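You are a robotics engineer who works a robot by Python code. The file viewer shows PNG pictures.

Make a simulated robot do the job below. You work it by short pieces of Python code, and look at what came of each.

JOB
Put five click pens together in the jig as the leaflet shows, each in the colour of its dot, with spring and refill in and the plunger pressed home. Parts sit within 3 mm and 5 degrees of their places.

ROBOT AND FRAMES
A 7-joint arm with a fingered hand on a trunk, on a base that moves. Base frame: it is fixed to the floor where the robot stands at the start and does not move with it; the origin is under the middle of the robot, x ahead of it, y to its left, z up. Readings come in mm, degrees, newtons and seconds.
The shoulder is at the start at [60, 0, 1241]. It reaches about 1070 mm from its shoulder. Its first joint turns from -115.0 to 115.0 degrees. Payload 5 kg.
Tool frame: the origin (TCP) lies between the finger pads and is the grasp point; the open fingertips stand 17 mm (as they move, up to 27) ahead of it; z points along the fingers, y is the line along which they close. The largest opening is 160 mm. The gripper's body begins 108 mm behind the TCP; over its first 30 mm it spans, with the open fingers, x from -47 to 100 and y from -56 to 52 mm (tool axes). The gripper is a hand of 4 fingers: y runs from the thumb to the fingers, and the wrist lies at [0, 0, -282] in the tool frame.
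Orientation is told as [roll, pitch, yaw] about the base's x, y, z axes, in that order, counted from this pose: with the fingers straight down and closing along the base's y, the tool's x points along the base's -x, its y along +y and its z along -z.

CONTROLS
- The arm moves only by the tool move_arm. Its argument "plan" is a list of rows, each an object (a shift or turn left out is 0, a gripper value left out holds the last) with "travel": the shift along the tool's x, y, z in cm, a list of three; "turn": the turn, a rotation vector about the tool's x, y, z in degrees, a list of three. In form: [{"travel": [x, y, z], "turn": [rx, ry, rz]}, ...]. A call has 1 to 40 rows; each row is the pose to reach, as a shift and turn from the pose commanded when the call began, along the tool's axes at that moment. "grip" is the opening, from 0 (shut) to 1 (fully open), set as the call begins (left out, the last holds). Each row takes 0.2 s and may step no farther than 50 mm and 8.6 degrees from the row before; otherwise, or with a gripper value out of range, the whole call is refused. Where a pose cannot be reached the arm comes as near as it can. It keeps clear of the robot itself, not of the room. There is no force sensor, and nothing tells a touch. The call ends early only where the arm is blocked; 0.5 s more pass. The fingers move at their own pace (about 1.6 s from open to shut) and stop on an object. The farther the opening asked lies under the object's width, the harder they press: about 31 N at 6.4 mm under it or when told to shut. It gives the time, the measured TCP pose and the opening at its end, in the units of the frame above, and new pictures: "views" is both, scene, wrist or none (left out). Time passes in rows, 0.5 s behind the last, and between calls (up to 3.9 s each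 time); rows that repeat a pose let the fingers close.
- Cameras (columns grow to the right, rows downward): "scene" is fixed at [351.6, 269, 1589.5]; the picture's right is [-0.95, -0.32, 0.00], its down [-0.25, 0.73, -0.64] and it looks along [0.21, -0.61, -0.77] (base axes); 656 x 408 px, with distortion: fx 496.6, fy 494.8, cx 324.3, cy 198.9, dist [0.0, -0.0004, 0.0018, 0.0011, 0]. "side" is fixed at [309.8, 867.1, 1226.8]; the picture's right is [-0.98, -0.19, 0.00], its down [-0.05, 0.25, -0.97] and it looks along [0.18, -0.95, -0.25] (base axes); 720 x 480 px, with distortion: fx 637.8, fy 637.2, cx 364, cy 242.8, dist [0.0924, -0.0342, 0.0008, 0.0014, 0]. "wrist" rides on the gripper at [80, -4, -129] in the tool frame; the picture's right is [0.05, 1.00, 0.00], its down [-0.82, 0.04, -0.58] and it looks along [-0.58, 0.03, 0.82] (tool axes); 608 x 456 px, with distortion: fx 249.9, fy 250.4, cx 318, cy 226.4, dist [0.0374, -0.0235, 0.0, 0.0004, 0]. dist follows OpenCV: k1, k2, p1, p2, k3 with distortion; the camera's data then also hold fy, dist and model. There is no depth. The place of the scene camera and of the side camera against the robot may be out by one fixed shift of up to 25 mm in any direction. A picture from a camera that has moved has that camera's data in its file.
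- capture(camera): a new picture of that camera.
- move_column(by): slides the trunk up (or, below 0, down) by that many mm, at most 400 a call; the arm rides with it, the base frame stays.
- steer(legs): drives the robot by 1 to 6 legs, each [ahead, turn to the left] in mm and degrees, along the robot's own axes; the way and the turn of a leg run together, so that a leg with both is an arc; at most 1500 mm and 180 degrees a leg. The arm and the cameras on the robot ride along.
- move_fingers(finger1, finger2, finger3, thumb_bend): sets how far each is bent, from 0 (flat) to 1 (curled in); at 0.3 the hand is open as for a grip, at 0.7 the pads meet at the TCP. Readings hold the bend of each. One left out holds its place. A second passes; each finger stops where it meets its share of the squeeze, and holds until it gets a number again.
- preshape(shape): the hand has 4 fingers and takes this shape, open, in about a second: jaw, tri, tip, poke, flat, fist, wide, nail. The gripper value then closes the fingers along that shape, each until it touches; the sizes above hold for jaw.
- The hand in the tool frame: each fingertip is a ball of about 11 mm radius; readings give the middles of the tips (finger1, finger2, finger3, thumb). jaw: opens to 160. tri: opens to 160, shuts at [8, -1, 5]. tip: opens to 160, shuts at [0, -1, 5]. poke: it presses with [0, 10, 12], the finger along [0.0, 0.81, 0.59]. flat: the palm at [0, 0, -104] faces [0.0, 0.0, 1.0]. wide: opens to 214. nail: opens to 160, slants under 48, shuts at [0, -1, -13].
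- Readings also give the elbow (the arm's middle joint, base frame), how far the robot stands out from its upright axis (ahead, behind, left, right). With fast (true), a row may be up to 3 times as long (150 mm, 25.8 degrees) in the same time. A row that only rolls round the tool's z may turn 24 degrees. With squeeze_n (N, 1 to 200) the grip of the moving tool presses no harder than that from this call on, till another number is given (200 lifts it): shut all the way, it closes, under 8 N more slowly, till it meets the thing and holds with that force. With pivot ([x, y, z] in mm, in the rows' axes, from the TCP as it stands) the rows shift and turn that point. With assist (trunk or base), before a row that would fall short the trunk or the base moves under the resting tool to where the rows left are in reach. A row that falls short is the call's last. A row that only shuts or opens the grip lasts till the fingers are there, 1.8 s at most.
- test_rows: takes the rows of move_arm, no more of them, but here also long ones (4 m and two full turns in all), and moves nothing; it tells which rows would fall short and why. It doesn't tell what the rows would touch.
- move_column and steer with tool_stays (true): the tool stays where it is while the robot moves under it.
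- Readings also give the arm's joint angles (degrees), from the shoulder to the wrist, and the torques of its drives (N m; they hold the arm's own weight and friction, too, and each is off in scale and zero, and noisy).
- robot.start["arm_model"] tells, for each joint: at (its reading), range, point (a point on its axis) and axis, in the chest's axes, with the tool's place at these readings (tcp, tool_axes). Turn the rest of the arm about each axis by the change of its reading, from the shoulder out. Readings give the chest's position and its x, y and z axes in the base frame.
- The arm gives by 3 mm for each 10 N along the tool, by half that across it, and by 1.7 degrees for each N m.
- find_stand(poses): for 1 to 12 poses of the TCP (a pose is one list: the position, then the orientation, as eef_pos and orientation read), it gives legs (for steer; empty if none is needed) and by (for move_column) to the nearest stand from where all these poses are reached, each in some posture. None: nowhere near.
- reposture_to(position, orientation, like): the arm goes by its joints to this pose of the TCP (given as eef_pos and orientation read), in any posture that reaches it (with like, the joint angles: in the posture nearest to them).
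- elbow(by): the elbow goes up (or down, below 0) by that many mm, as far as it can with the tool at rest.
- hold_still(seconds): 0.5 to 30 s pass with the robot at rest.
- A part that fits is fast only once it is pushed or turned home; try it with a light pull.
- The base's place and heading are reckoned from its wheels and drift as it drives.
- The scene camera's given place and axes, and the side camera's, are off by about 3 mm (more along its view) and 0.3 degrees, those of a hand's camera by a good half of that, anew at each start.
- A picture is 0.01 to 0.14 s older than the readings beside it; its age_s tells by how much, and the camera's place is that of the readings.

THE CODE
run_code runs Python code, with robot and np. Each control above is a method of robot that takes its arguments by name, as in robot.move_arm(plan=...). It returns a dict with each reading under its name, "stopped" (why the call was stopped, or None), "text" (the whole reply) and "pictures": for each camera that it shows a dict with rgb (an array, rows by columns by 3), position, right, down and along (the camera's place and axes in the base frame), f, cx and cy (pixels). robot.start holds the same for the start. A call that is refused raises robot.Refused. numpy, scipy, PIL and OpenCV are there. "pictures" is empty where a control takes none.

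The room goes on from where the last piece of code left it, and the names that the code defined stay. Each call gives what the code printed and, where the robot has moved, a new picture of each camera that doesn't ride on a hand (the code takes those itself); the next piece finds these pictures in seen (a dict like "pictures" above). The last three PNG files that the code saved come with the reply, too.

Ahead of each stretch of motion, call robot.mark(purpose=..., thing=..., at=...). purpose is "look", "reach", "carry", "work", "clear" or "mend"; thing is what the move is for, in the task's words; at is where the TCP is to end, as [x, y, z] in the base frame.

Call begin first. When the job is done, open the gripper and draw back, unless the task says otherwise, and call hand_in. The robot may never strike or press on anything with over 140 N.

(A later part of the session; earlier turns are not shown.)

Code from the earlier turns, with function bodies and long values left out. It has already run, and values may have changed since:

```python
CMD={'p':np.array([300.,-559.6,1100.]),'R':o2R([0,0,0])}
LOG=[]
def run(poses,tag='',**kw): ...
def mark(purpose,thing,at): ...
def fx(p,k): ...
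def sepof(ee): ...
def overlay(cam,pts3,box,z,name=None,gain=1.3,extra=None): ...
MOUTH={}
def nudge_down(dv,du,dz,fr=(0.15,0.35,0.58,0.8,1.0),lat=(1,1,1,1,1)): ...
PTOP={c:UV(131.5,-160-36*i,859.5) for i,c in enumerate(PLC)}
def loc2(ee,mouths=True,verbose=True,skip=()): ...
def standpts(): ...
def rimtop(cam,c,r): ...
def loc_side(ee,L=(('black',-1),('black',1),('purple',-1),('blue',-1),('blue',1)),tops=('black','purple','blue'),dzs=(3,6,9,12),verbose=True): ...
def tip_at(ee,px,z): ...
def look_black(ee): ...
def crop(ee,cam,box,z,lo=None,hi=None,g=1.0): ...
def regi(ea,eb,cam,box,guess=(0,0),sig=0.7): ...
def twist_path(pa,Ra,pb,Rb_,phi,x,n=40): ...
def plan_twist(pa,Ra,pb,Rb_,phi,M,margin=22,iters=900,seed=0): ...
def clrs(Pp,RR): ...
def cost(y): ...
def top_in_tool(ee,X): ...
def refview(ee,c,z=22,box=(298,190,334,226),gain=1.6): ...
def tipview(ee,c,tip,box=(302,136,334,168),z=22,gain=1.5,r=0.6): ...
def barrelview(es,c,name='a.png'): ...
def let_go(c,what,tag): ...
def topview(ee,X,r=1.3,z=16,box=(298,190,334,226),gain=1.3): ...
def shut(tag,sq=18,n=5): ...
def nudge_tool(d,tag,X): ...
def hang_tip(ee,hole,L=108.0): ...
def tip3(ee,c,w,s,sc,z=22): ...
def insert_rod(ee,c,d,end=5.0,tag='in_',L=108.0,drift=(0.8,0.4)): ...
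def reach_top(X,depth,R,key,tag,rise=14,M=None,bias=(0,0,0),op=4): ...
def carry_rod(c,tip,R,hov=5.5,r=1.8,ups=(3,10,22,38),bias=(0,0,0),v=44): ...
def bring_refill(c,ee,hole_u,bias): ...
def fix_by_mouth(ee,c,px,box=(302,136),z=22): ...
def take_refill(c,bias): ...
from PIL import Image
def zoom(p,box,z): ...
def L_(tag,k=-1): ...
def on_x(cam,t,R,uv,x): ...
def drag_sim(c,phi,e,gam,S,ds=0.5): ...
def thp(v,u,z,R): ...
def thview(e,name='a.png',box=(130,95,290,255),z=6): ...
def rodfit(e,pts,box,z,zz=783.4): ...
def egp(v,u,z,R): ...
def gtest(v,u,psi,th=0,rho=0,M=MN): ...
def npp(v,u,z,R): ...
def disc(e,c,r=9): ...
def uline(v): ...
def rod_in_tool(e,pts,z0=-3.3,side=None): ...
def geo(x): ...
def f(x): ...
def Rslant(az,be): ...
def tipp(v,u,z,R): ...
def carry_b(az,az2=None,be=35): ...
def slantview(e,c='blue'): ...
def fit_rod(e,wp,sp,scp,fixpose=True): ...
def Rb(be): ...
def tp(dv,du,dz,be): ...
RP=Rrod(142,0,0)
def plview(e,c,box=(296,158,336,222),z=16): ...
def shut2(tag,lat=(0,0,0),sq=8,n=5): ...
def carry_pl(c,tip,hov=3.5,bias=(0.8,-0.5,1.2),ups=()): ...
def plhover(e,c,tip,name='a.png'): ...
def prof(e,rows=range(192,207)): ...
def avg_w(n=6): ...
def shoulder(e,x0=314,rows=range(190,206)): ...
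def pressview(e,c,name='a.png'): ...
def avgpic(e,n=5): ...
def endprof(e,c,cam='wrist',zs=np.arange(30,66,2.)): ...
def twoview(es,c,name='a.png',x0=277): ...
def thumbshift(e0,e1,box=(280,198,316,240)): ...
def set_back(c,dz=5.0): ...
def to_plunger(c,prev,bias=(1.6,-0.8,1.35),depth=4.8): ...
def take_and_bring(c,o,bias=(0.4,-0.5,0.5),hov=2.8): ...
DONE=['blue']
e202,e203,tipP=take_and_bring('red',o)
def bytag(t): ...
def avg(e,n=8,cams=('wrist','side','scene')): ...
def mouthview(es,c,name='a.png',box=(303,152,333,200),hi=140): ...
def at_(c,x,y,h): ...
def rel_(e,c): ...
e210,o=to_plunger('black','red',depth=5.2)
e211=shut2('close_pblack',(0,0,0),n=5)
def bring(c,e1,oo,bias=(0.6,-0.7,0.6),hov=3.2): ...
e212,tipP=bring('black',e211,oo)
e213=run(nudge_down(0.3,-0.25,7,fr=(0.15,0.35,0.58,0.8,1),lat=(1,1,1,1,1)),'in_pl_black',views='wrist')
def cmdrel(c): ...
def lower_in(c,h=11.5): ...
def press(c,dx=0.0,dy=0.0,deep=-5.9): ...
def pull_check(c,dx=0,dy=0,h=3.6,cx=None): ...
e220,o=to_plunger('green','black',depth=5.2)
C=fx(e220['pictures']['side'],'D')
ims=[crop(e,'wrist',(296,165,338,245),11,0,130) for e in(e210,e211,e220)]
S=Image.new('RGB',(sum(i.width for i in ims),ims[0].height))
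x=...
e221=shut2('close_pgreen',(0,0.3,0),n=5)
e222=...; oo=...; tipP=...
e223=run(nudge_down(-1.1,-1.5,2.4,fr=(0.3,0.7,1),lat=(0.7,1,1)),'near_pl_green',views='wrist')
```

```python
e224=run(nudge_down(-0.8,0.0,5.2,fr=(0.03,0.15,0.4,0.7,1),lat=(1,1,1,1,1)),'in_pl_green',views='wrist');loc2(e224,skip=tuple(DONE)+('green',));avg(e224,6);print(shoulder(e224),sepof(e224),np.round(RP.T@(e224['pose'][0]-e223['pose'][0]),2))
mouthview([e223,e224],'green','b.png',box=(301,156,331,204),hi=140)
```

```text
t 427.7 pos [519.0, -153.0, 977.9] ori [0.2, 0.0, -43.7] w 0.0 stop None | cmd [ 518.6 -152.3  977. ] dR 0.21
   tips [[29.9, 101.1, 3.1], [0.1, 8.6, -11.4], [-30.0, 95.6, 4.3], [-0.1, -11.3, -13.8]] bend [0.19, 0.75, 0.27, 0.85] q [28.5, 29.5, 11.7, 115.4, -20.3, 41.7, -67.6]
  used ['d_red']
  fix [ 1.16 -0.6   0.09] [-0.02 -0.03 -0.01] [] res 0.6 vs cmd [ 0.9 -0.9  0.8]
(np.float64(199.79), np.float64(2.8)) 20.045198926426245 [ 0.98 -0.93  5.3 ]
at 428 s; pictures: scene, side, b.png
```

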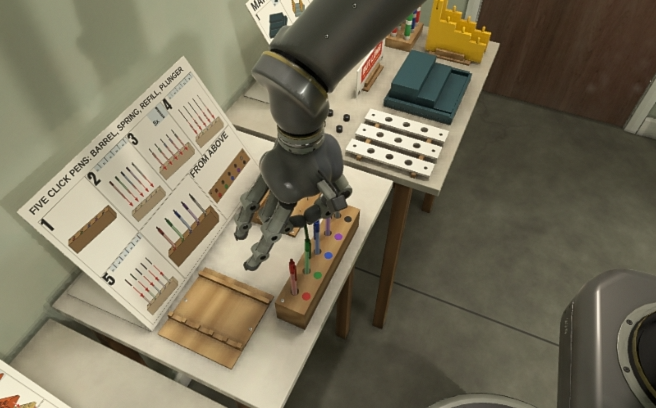

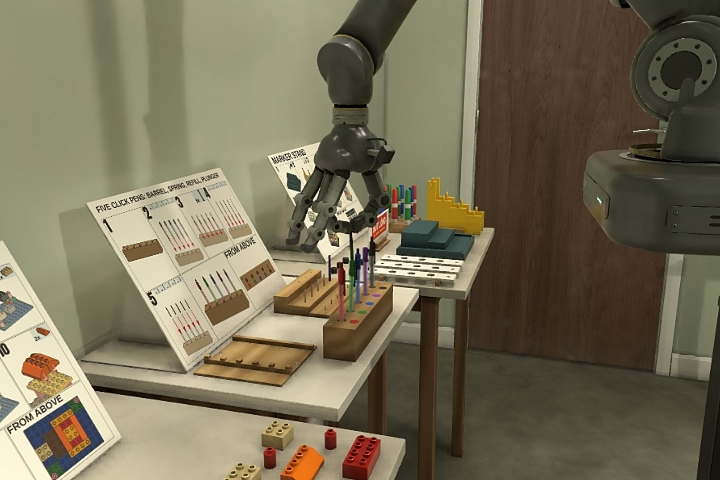

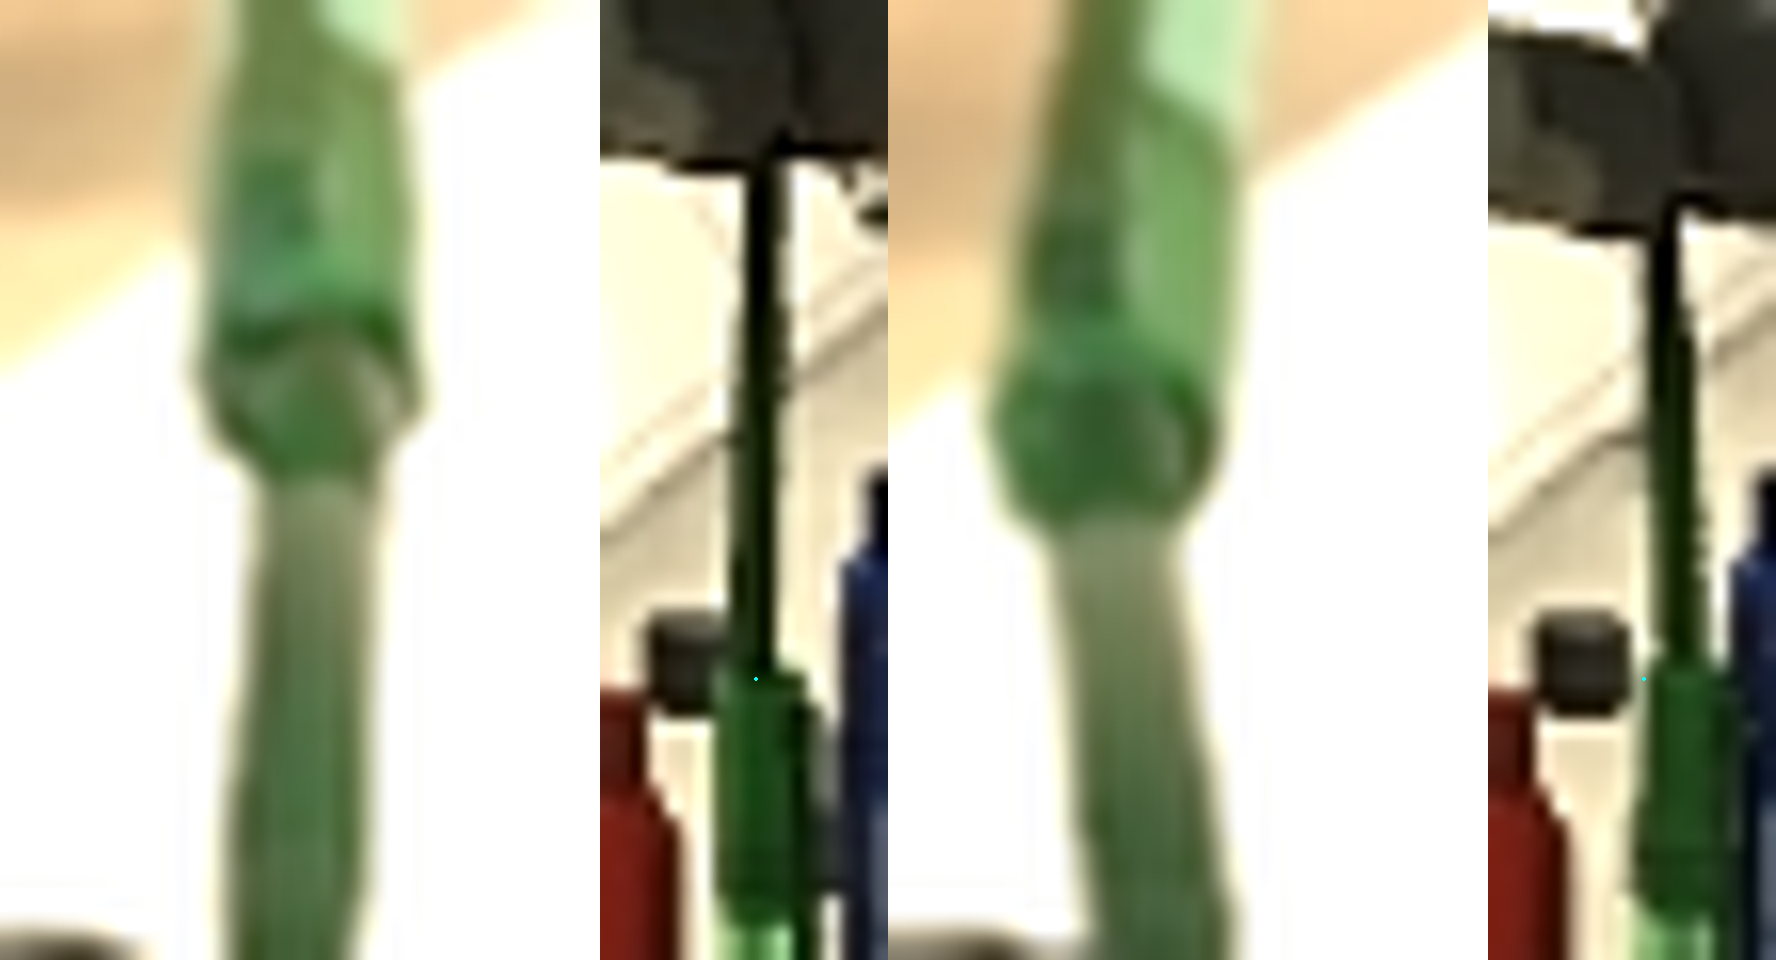

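```python
avg(e224,16)
def edges(g,y,x0,x1):
    p=g[y,x0:x1];bg=(p[:2].mean(),p[-2:].mean());k=int(np.argmin(p));m=p[k]
    out=[]
    for side,rng,b in((-1,range(0,k),bg[0]),(1,range(len(p)-1,k,-1),bg[1])):
        th=b-0.5*(b-np.percentile(p,15))
        for i in rng:
            j=i-side
            if p[i]>=th>p[j]: out.append(x0+i-side*(p[i]-th)/(p[i]-p[j]));break
    return out
for nm,e,x0,x1,rows in(('green now',e224,302,324,range(172,200,2)),('green near',e223,307,327,range(170,198,2))):
    g=e['pictures']['wrist']['rgb'][:,:,0].astype(float);print(nm)
    for y in rows:
        o=edges(g,y,x0,x1)
        if len(o)==2:print('  ',y,np.round(o,2),'c %.2f w %.2f'%(np.mean(o),o[1]-o[0]))
plhover(e224,'green',tipP)
a=e224['pictures']['wrist']['rgb'][166:190,300:324];a=np.clip(a/110,0,1)**0.9*255;Image.fromarray(a.astype(np.uint8)).resize((960,960),Image.LANCZOS).save('b.png')
```

```text
green now
   172 [306.41 318.01] c 312.21 w 11.59
   174 [305.86 317.76] c 311.81 w 11.90
   176 [305.35 317.6 ] c 311.48 w 12.24
   178 [305.4 317.5] c 311.45 w 12.10
   180 [306.   316.83] c 311.41 w 10.83
   182 [306.99 315.72] c 311.35 w 8.72
   184 [308.27 315.42] c 311.84 w 7.15
   186 [308.51 315.71] c 312.11 w 7.21
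   188 [308.76 316.1 ] c 312.43 w 7.34
   190 [309.03 316.26] c 312.64 w 7.23
   192 [309.22 316.57] c 312.89 w 7.35
   194 [309.32 317.06] c 313.19 w 7.74
   196 [309.39 317.23] c 313.31 w 7.84
   198 [309.63 317.54] c 313.59 w 7.91
green near
   170 [310.43 321.5 ] c 315.96 w 11.07
   172 [310.3  321.59] c 315.94 w 11.29
   174 [309.96 321.92] c 315.94 w 11.96
   176 [310.45 321.88] c 316.17 w 11.43
   178 [311.29 320.35] c 315.82 w 9.06
   180 [312.81 320.16] c 316.48 w 7.35
   182 [312.77 319.97] c 316.37 w 7.20
   184 [312.64 319.61] c 316.12 w 6.97
   186 [312.49 319.54] c 316.01 w 7.05
   188 [312.42 319.46] c 315.94 w 7.04
   190 [312.23 319.38] c 315.80 w 7.15
   192 [311.86 319.33] c 315.59 w 7.47
   194 [311.71 319.34] c 315.52 w 7.63
   196 [311.47 319.33] c 315.40 w 7.87
tip [-1.39 -1.6  -4.15] sep 20.0
at 428 s; pictures: a.png, b.png
```

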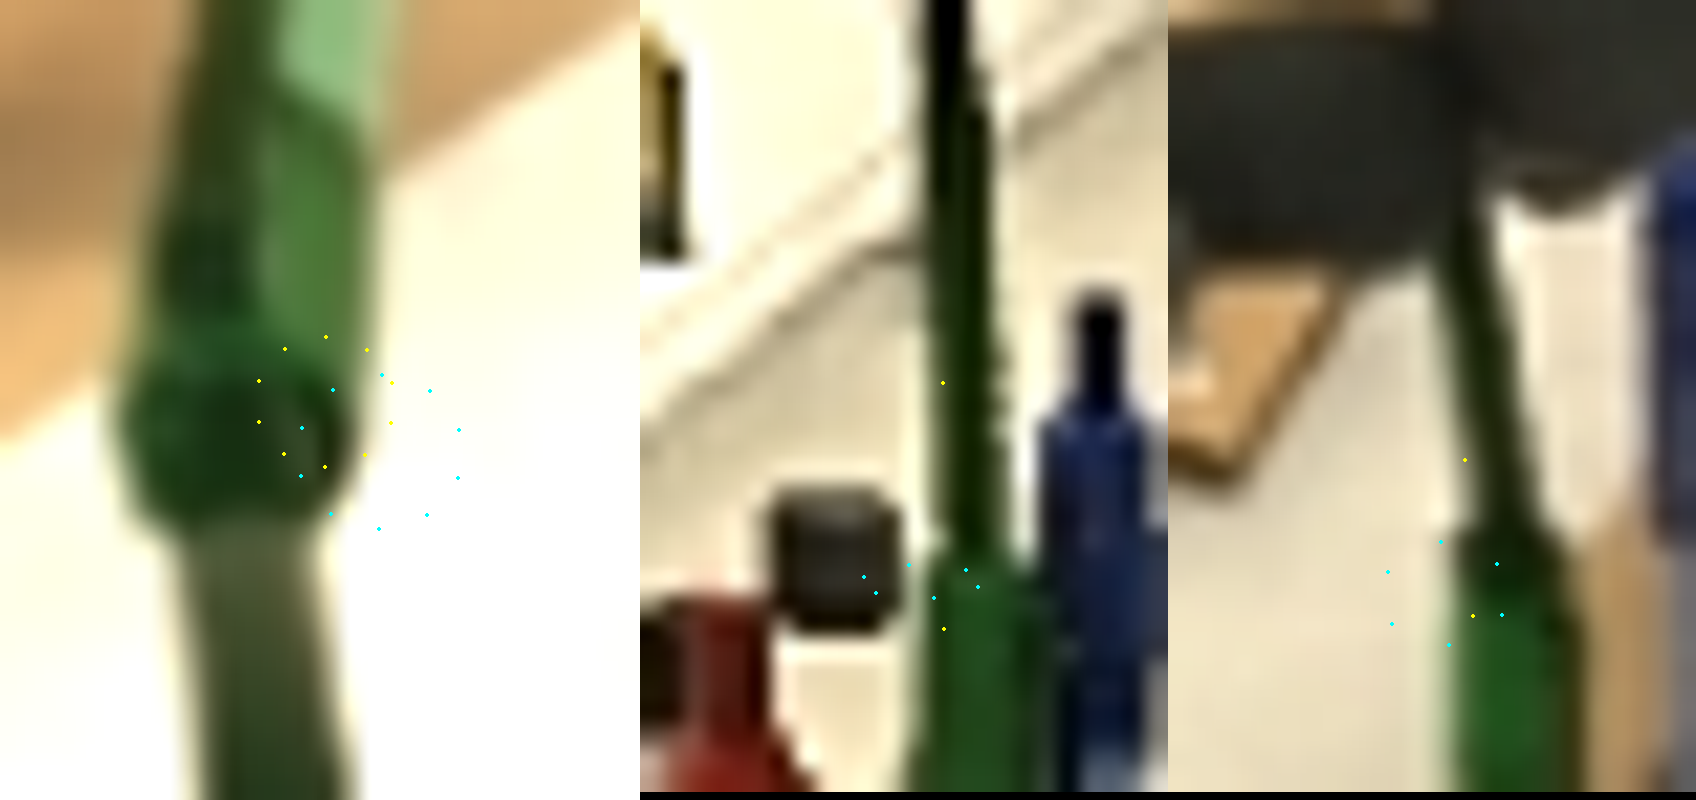

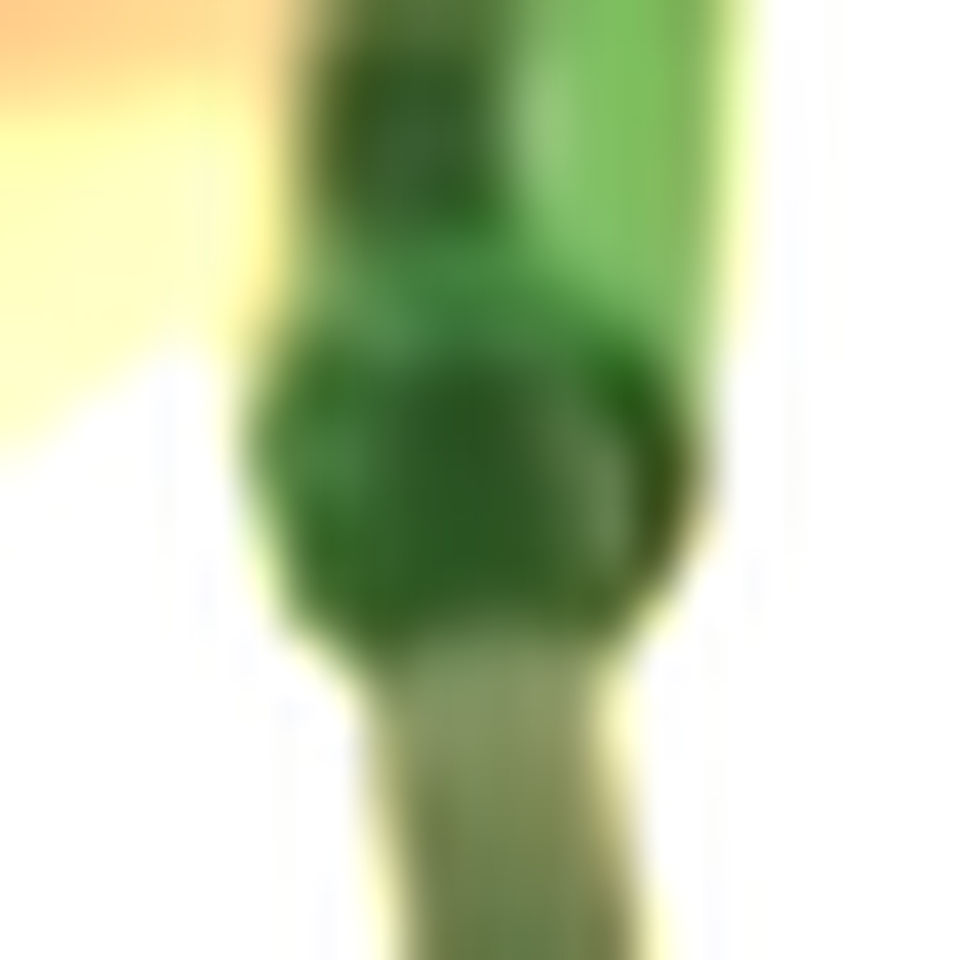

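```python
mark('mend','green plunger',CMD['p']+[0,0,3])
e225=run(nudge_down(0,0,-2.9,fr=(0.45,0.8,1)),'ease_pl_green',views='wrist');loc2(e225,skip=tuple(DONE)+('green',));avg(e225,10);print(shoulder(e225),shoulder(e225,x0=313),sepof(e225),np.round(RP.T@(e225['pose'][0]-e224['pose'][0]),2))
mouthview([e224,e225],'green','b.png',box=(301,156,331,204),hi=140)
```

```text
t 428.9 pos [519.1, -152.9, 982.1] ori [0.2, 0.0, -43.7] w 0.0 stop None | cmd [ 518.6 -152.3  979.9] dR 0.21
   tips [[29.9, 101.1, 3.1], [0.1, 8.6, -11.4], [-30.0, 95.6, 4.3], [-0.1, -11.3, -13.8]] bend [0.19, 0.75, 0.27, 0.85] q [28.6, 29.1, 11.8, 115.4, -20.3, 42.2, -67.8]
  used ['jig_screw', 'd_red']
  fix [ 1.11 -0.81  0.12] [-0.02 -0.03 -0.02] [] res 1.1 vs cmd [ 1.2 -0.9  1.9]
(np.float64(197.62), np.float64(3.6)) (np.float64(197.11), np.float64(3.2)) 20.045198926426245 [-0.18  0.16 -3.92]
at 429 s; pictures: scene, side, b.png
```

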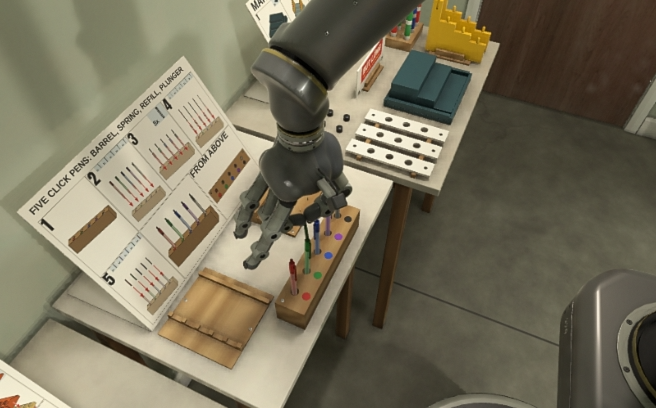

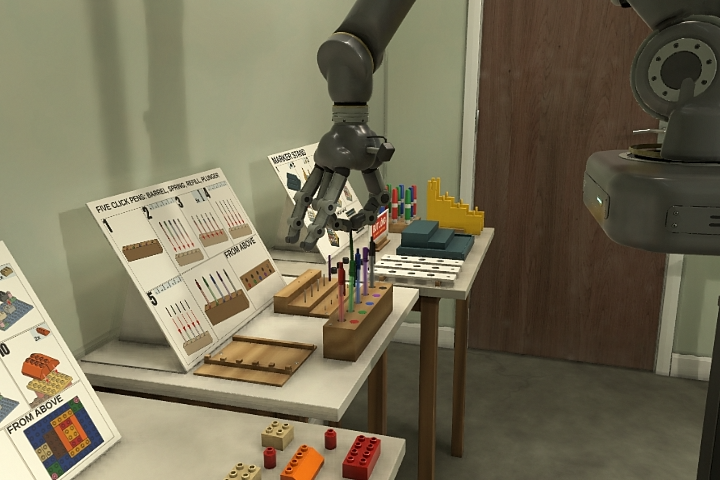

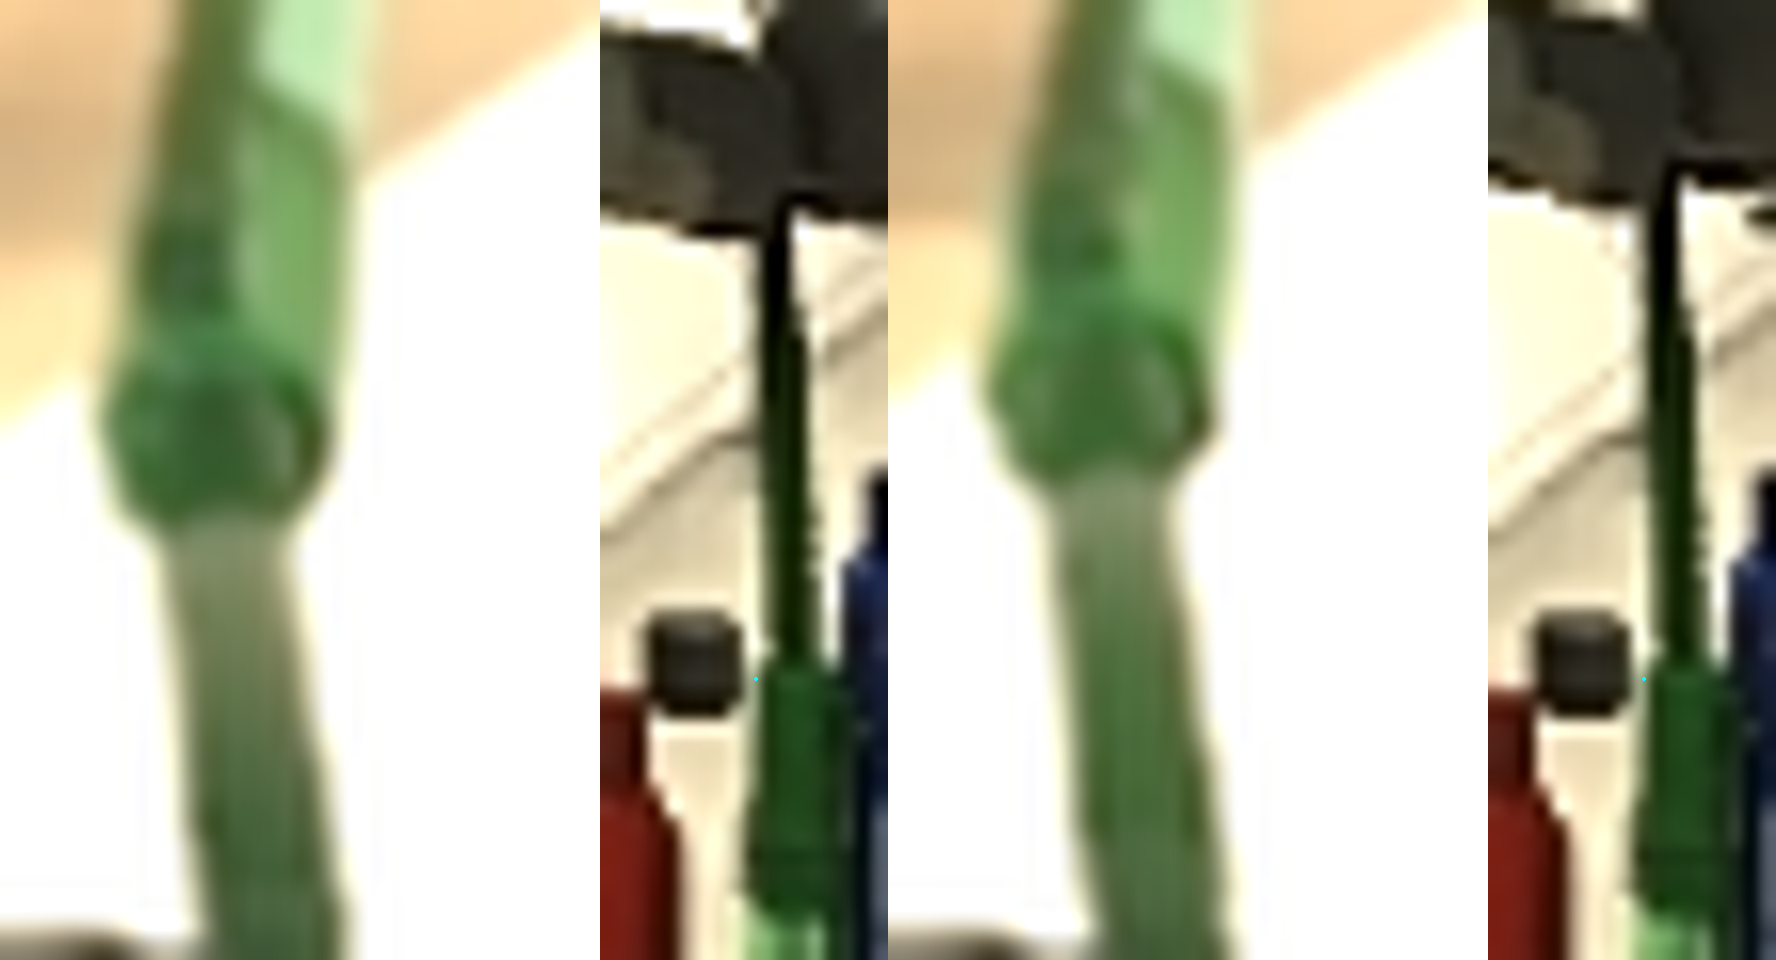

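```python
def offs(e,x0=300,x1=326,rows=range(168,200),ch=0,show=False):
    g=e['pictures']['wrist']['rgb'][:,:,ch].astype(float);D=[]
    for y in rows:
        o=edges(g,y,x0,x1)
        if len(o)==2:D.append((y,np.mean(o),o[1]-o[0]))
    D=np.array(D)
    if show:print(np.round(D,2).tolist())
    k=int(np.argmax(D[:,2]));W=D[:,2]
    j=[i for i in range(k,len(D)-1) if W[i]>=9.5>W[i+1]][0];yfar=D[j,0]+(W[j]-9.5)/(W[j]-W[j+1]);ym=yfar-3.7
    m=D[(D[:,0]>=ym-1)&(D[:,0]<=ym+2.5)];P=D[(D[:,0]>=yfar+3)&(D[:,0]<=yfar+16)];f=np.polyfit(P[:,0],P[:,1],1)
    G=e['pictures']['wrist']['rgb'].astype(float);ys=np.arange(int(yfar)-4,int(yfar)+6);xs=np.polyval(f,ys)
    p=np.array([np.mean([np.interp(x+d,np.arange(G.shape[1]),G[y,:,0]) for d in(-1,0,1)]) for x,y in zip(xs,ys)]);d=np.diff(p);i=int(np.argmax(d));w=np.clip(d[max(i-1,0):i+2],0,None);yr=(ys[:-1][max(i-1,0):i+2]+.5)@w/w.sum()
    print('mouth x %.2f row %.2f | plunger x there %.2f slope %.3f rotor row %.2f | dy %.2f mm, rotor-mouth %.2f px'%(m[:,1].mean(),ym,np.polyval(f,ym),f[0],yr,(np.polyval(f,ym)-m[:,1].mean())/1.25,yr-ym))
for e in(e222,e223,e224,e225):offs(e)
for e in(LOG[192],LOG[193],LOG[194],e212,e213):
    try: print(e['tag'],end=' ');offs(e,x0=304,x1=330)
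    except Exception as ex:print(ex)
```

```text
mouth x 314.39 row 174.62 | plunger x there 316.84 slope -0.071 rotor row 179.51 | dy 1.96 mm, rotor-mouth 4.88 px
mouth x 316.09 row 174.02 | plunger x there 316.94 slope -0.073 rotor row 179.52 | dy 0.68 mm, rotor-mouth 5.50 px
mouth x 311.46 row 177.72 | plunger x there 311.15 slope 0.122 rotor row 181.41 | dy -0.25 mm, rotor-mouth 3.69 px
mouth x 311.33 row 175.45 | plunger x there 310.87 slope 0.125 rotor row 179.21 | dy -0.37 mm, rotor-mouth 3.76 px
hov_pl_blue code344:10: RankWarning: Polyfit may be poorly conditioned
  m=D[(D[:,0]>=ym-1)&(D[:,0]<=ym+2.5)];P=D[(D[:,0]>=yfar+3)&(D[:,0]<=yfar+16)];f=np.polyfit(P[:,0],P[:,1],1)
mouth x 317.19 row 192.11 | plunger x there 309.49 slope 0.791 rotor row 199.50 | dy -6.16 mm, rotor-mouth 7.39 px
in_pl_blue expected non-empty vector for x
in_pl_blue expected non-empty vector for x
hov_pl_black mouth x 315.91 row 173.03 | plunger x there 316.37 slope -0.036 rotor row 178.46 | dy 0.37 mm, rotor-mouth 5.44 px
in_pl_black mouth x 316.03 row 176.39 | plunger x there 317.81 slope -0.158 rotor row 178.86 | dy 1.42 mm, rotor-mouth 2.47 px
at 429 s; pictures: none, as the robot has not moved
```

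```python
e226=run(nudge_down(1.4,0.5,0,fr=(1,1),lat=(0.6,1)),'shift_pl_green',views='wrist');loc2(e226,skip=tuple(DONE)+('green',));avg(e226,10);print(shoulder(e226),shoulder(e226,x0=313),sepof(e226),np.round(RP.T@(e226['pose'][0]-e225['pose'][0]),2))
offs(e226);mouthview([e225,e226],'green','b.png',box=(301,156,331,204),hi=140)
```

```text
t 429.9 pos [519.3, -152.6, 980.5] ori [0.2, 0.0, -43.7] w 0.0 stop None | cmd [ 520.  -151.9  979.9] dR 0.21
   tips [[29.9, 101.1, 3.1], [0.1, 8.6, -11.4], [-30.0, 95.6, 4.3], [-0.1, -11.3, -13.8]] bend [0.19, 0.75, 0.27, 0.85] q [28.5, 29.2, 11.8, 115.2, -20.4, 42.3, -67.8]
  used ['jig_screw', 'd_red', 'd_purple']
  fix [ 1.69 -0.6   0.62] [-0.02 -0.03 -0.03] [] res 0.8 vs cmd [ 0.9 -1.   1.3]
(np.float64(198.15), np.float64(1.0)) (np.float64(196.84), np.float64(3.3)) 20.045198926426245 [-0.63  0.98  0.6 ]
mouth x 310.23 row 175.75 | plunger x there 309.81 slope 0.155 rotor row 179.42 | dy -0.33 mm, rotor-mouth 3.66 px
at 430 s; pictures: scene, side, b.png
```

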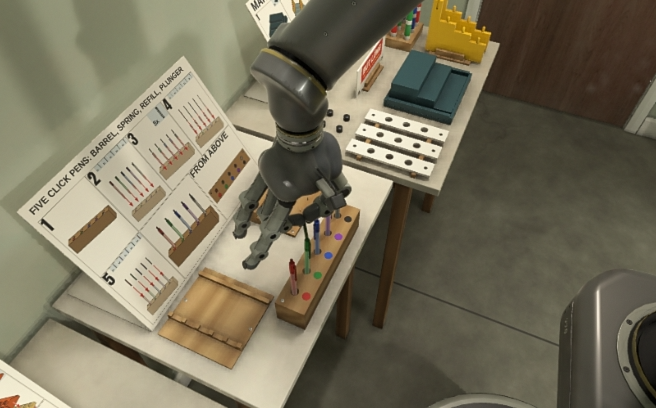

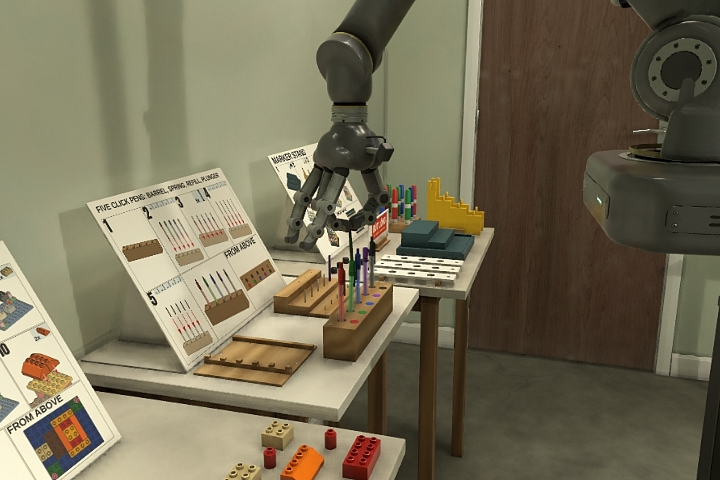

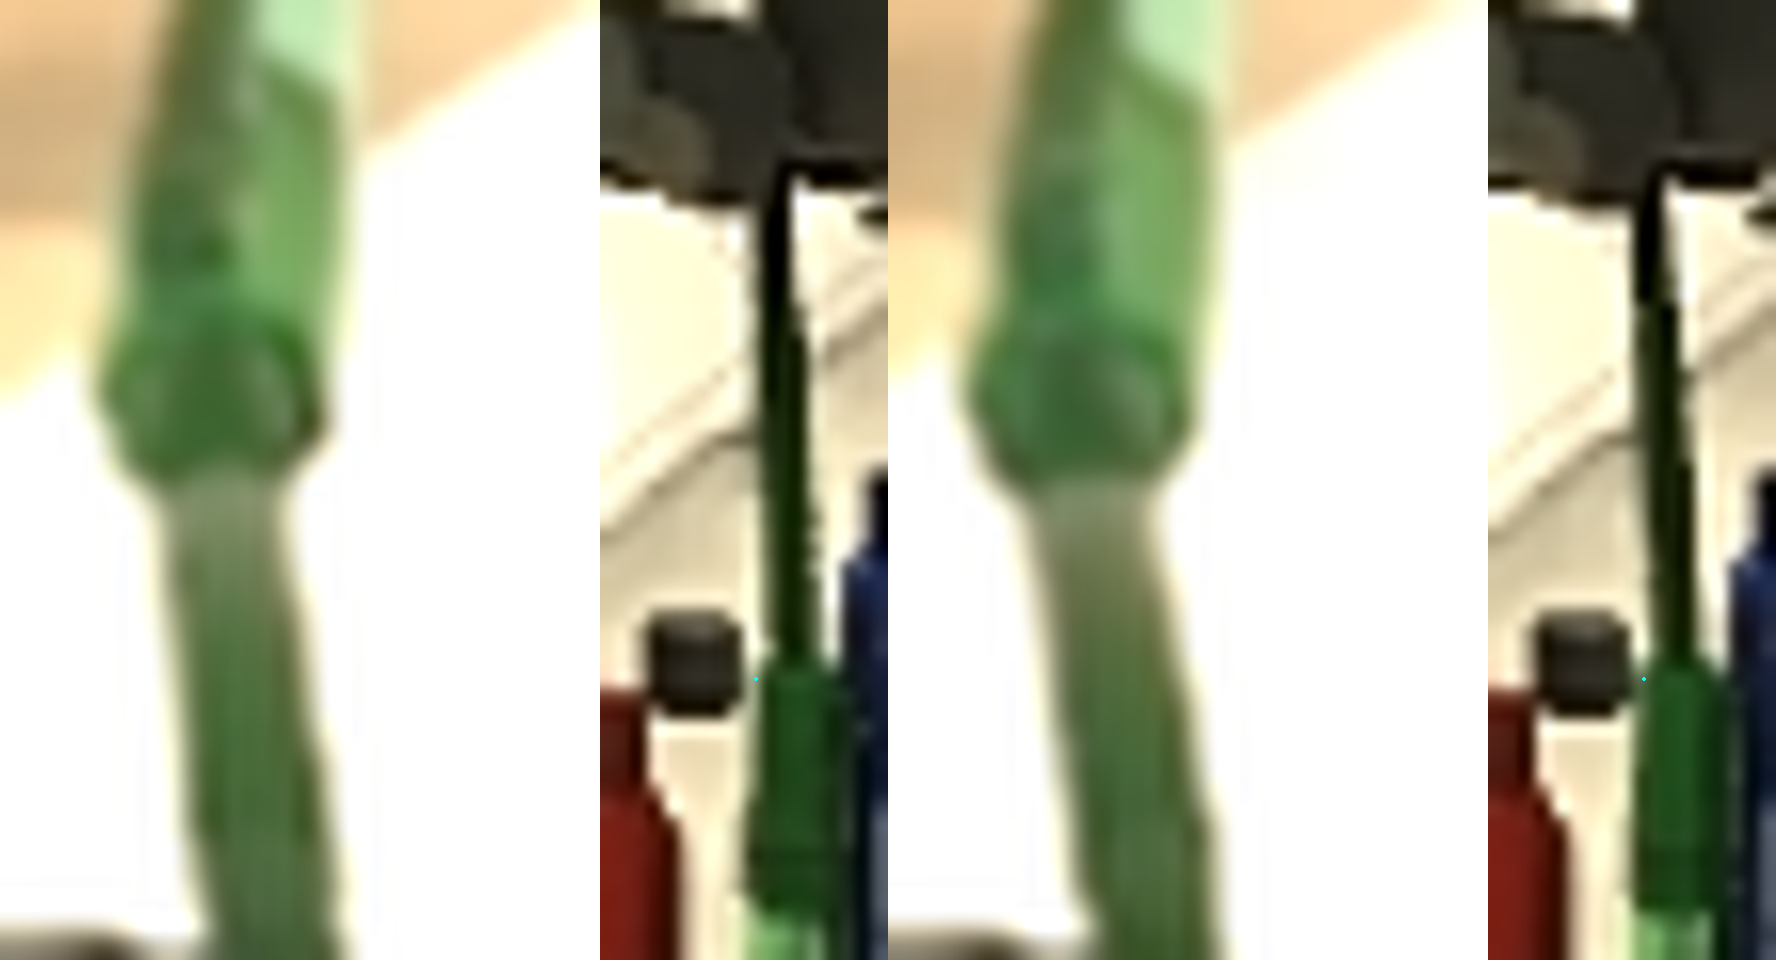

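```python
e227=run(nudge_down(0.55,0.55,-1.0,fr=(0.7,1),lat=(0.5,1)),'ease_pl_green',views='wrist');loc2(e227,skip=tuple(DONE)+('green',));avg(e227,10);print(shoulder(e227),shoulder(e227,x0=312),sepof(e227),np.round(RP.T@(e227['pose'][0]-e226['pose'][0]),2))
offs(e227,x0=298);mouthview([e226,e227],'green','b.png',box=(299,156,329,204),hi=140)
ims=[crop(e,'wrist',(296,185,338,245),11,0,130) for e in(e221,e223,e227,e203)]
S=Image.new('RGB',(sum(i.width for i in ims),ims[0].height));x=0
for i in ims:S.paste(i,(x,0));x+=i.width
S.save('a.png')
```

```text
t 430.5 pos [520.1, -151.1, 983.4] ori [0.2, 0.0, -43.7] w 0.0 stop None | cmd [ 520.6 -151.4  980.9] dR 0.21
   tips [[29.9, 101.1, 3.1], [0.1, 8.6, -11.4], [-30.0, 95.6, 4.3], [-0.1, -11.3, -13.8]] bend [0.19, 0.75, 0.27, 0.85] q [28.4, 29.2, 11.8, 115.1, -20.4, 42.5, -67.8]
  used ['jig_screw', 'd_red', 'd_green']
  fix [ 1.32 -1.61  0.1 ] [-0.03 -0.03 -0.02] [] res 0.8 vs cmd [ 1.2 -1.1  2.1]
(np.float64(198.25), np.float64(0.4)) (np.float64(196.98), np.float64(2.9)) 20.045198926426245 [-0.39  0.84 -1.87]
mouth x 309.73 row 175.33 | plunger x there 309.71 slope 0.157 rotor row 179.43 | dy -0.02 mm, rotor-mouth 4.10 px
at 431 s; pictures: scene, side, b.png, a.png
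```

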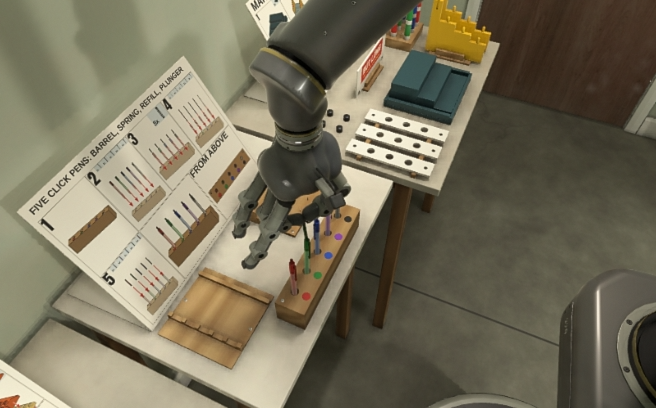

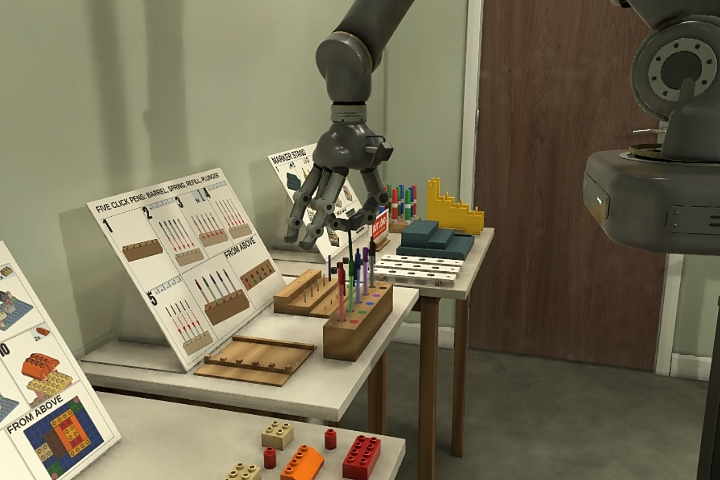

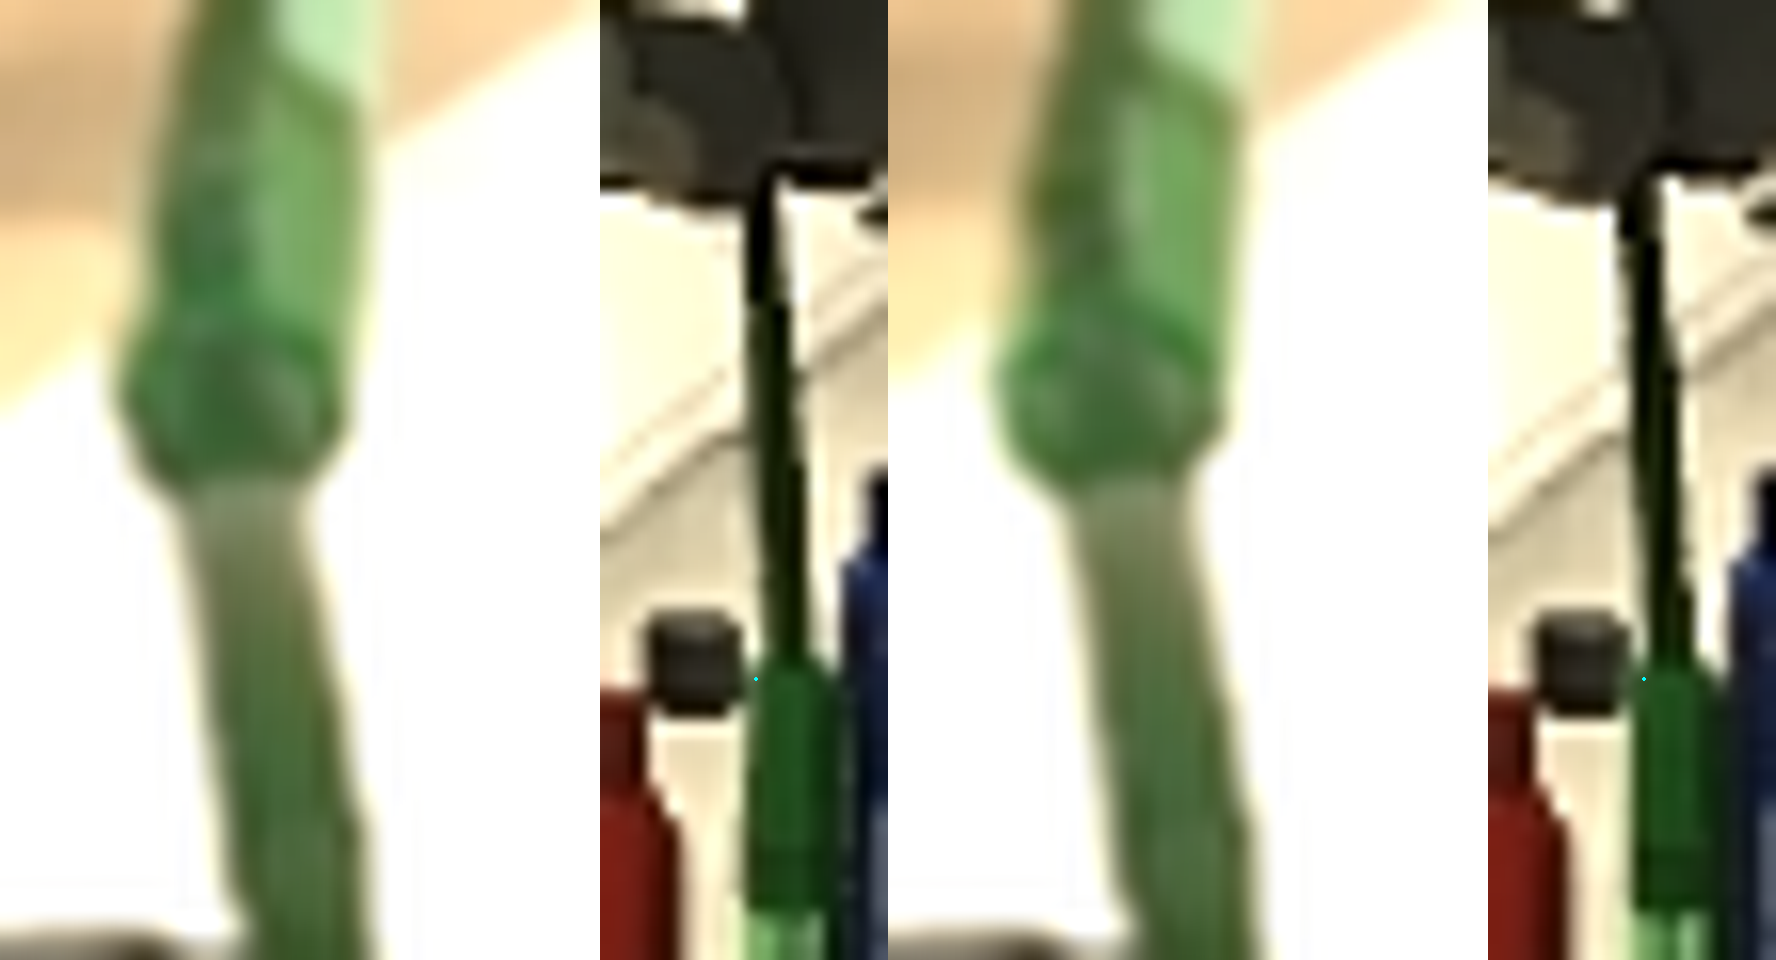

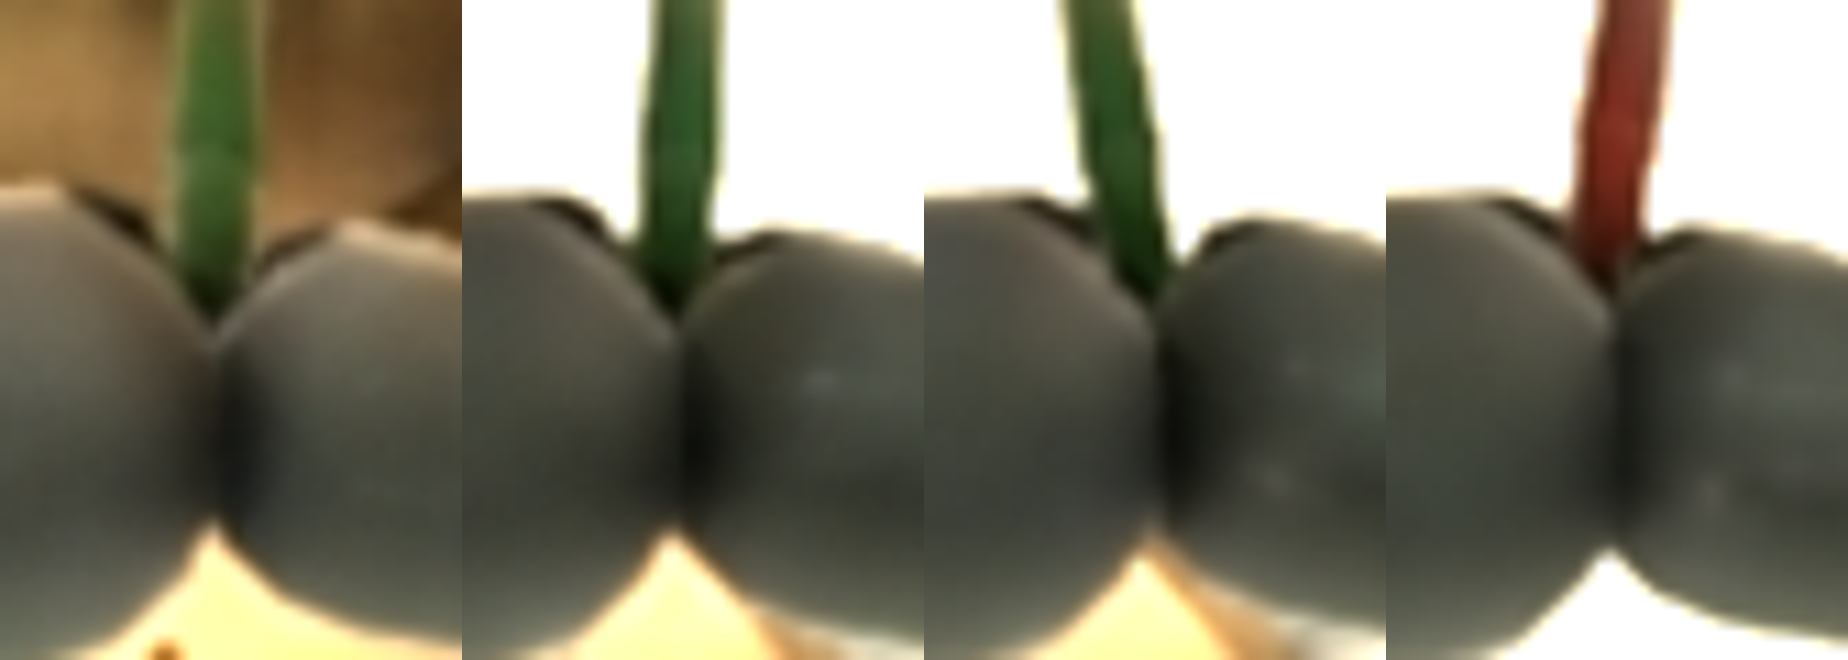

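```python
mark('carry','green plunger',CMD['p']-[0,0,40])
e228=run(nudge_down(0.6,0.05,3.6,fr=(0.15,0.35,0.65,1),lat=(0.6,1,1,1)),'in_pl_green',views='wrist');loc2(e228,skip=tuple(DONE)+('green',));avg(e228,10);print(shoulder(e228),shoulder(e228,x0=312),sepof(e228),np.round(RP.T@(e228['pose'][0]-e227['pose'][0]),2))
offs(e228,x0=298);mouthview([e227,e228],'green','b.png',box=(299,156,329,204),hi=140)
```

```text
t 431.7 pos [521.3, -152.6, 979.1] ori [0.2, 0.0, -43.7] w 0.0 stop None | cmd [ 521.2 -151.4  977.3] dR 0.21
   tips [[29.9, 101.1, 3.1], [0.1, 8.6, -11.4], [-30.0, 95.6, 4.3], [-0.1, -11.3, -13.8]] bend [0.19, 0.75, 0.27, 0.85] q [28.3, 29.6, 11.7, 115.0, -20.4, 42.0, -67.5]
  used ['d_red']
  fix [ 0.74 -0.2   0.07] [-0.01 -0.02 -0.01] [] res 0.5 vs cmd [ 0.9 -1.1  1.5]
(np.float64(198.1), np.float64(0.7)) (np.float64(196.84), np.float64(2.8)) 20.045198926426245 [-0.23  0.25  4.24]
mouth x 309.99 row 177.52 | plunger x there 310.04 slope 0.157 rotor row 179.39 | dy 0.04 mm, rotor-mouth 1.87 px
at 432 s; pictures: scene, side, b.png
```

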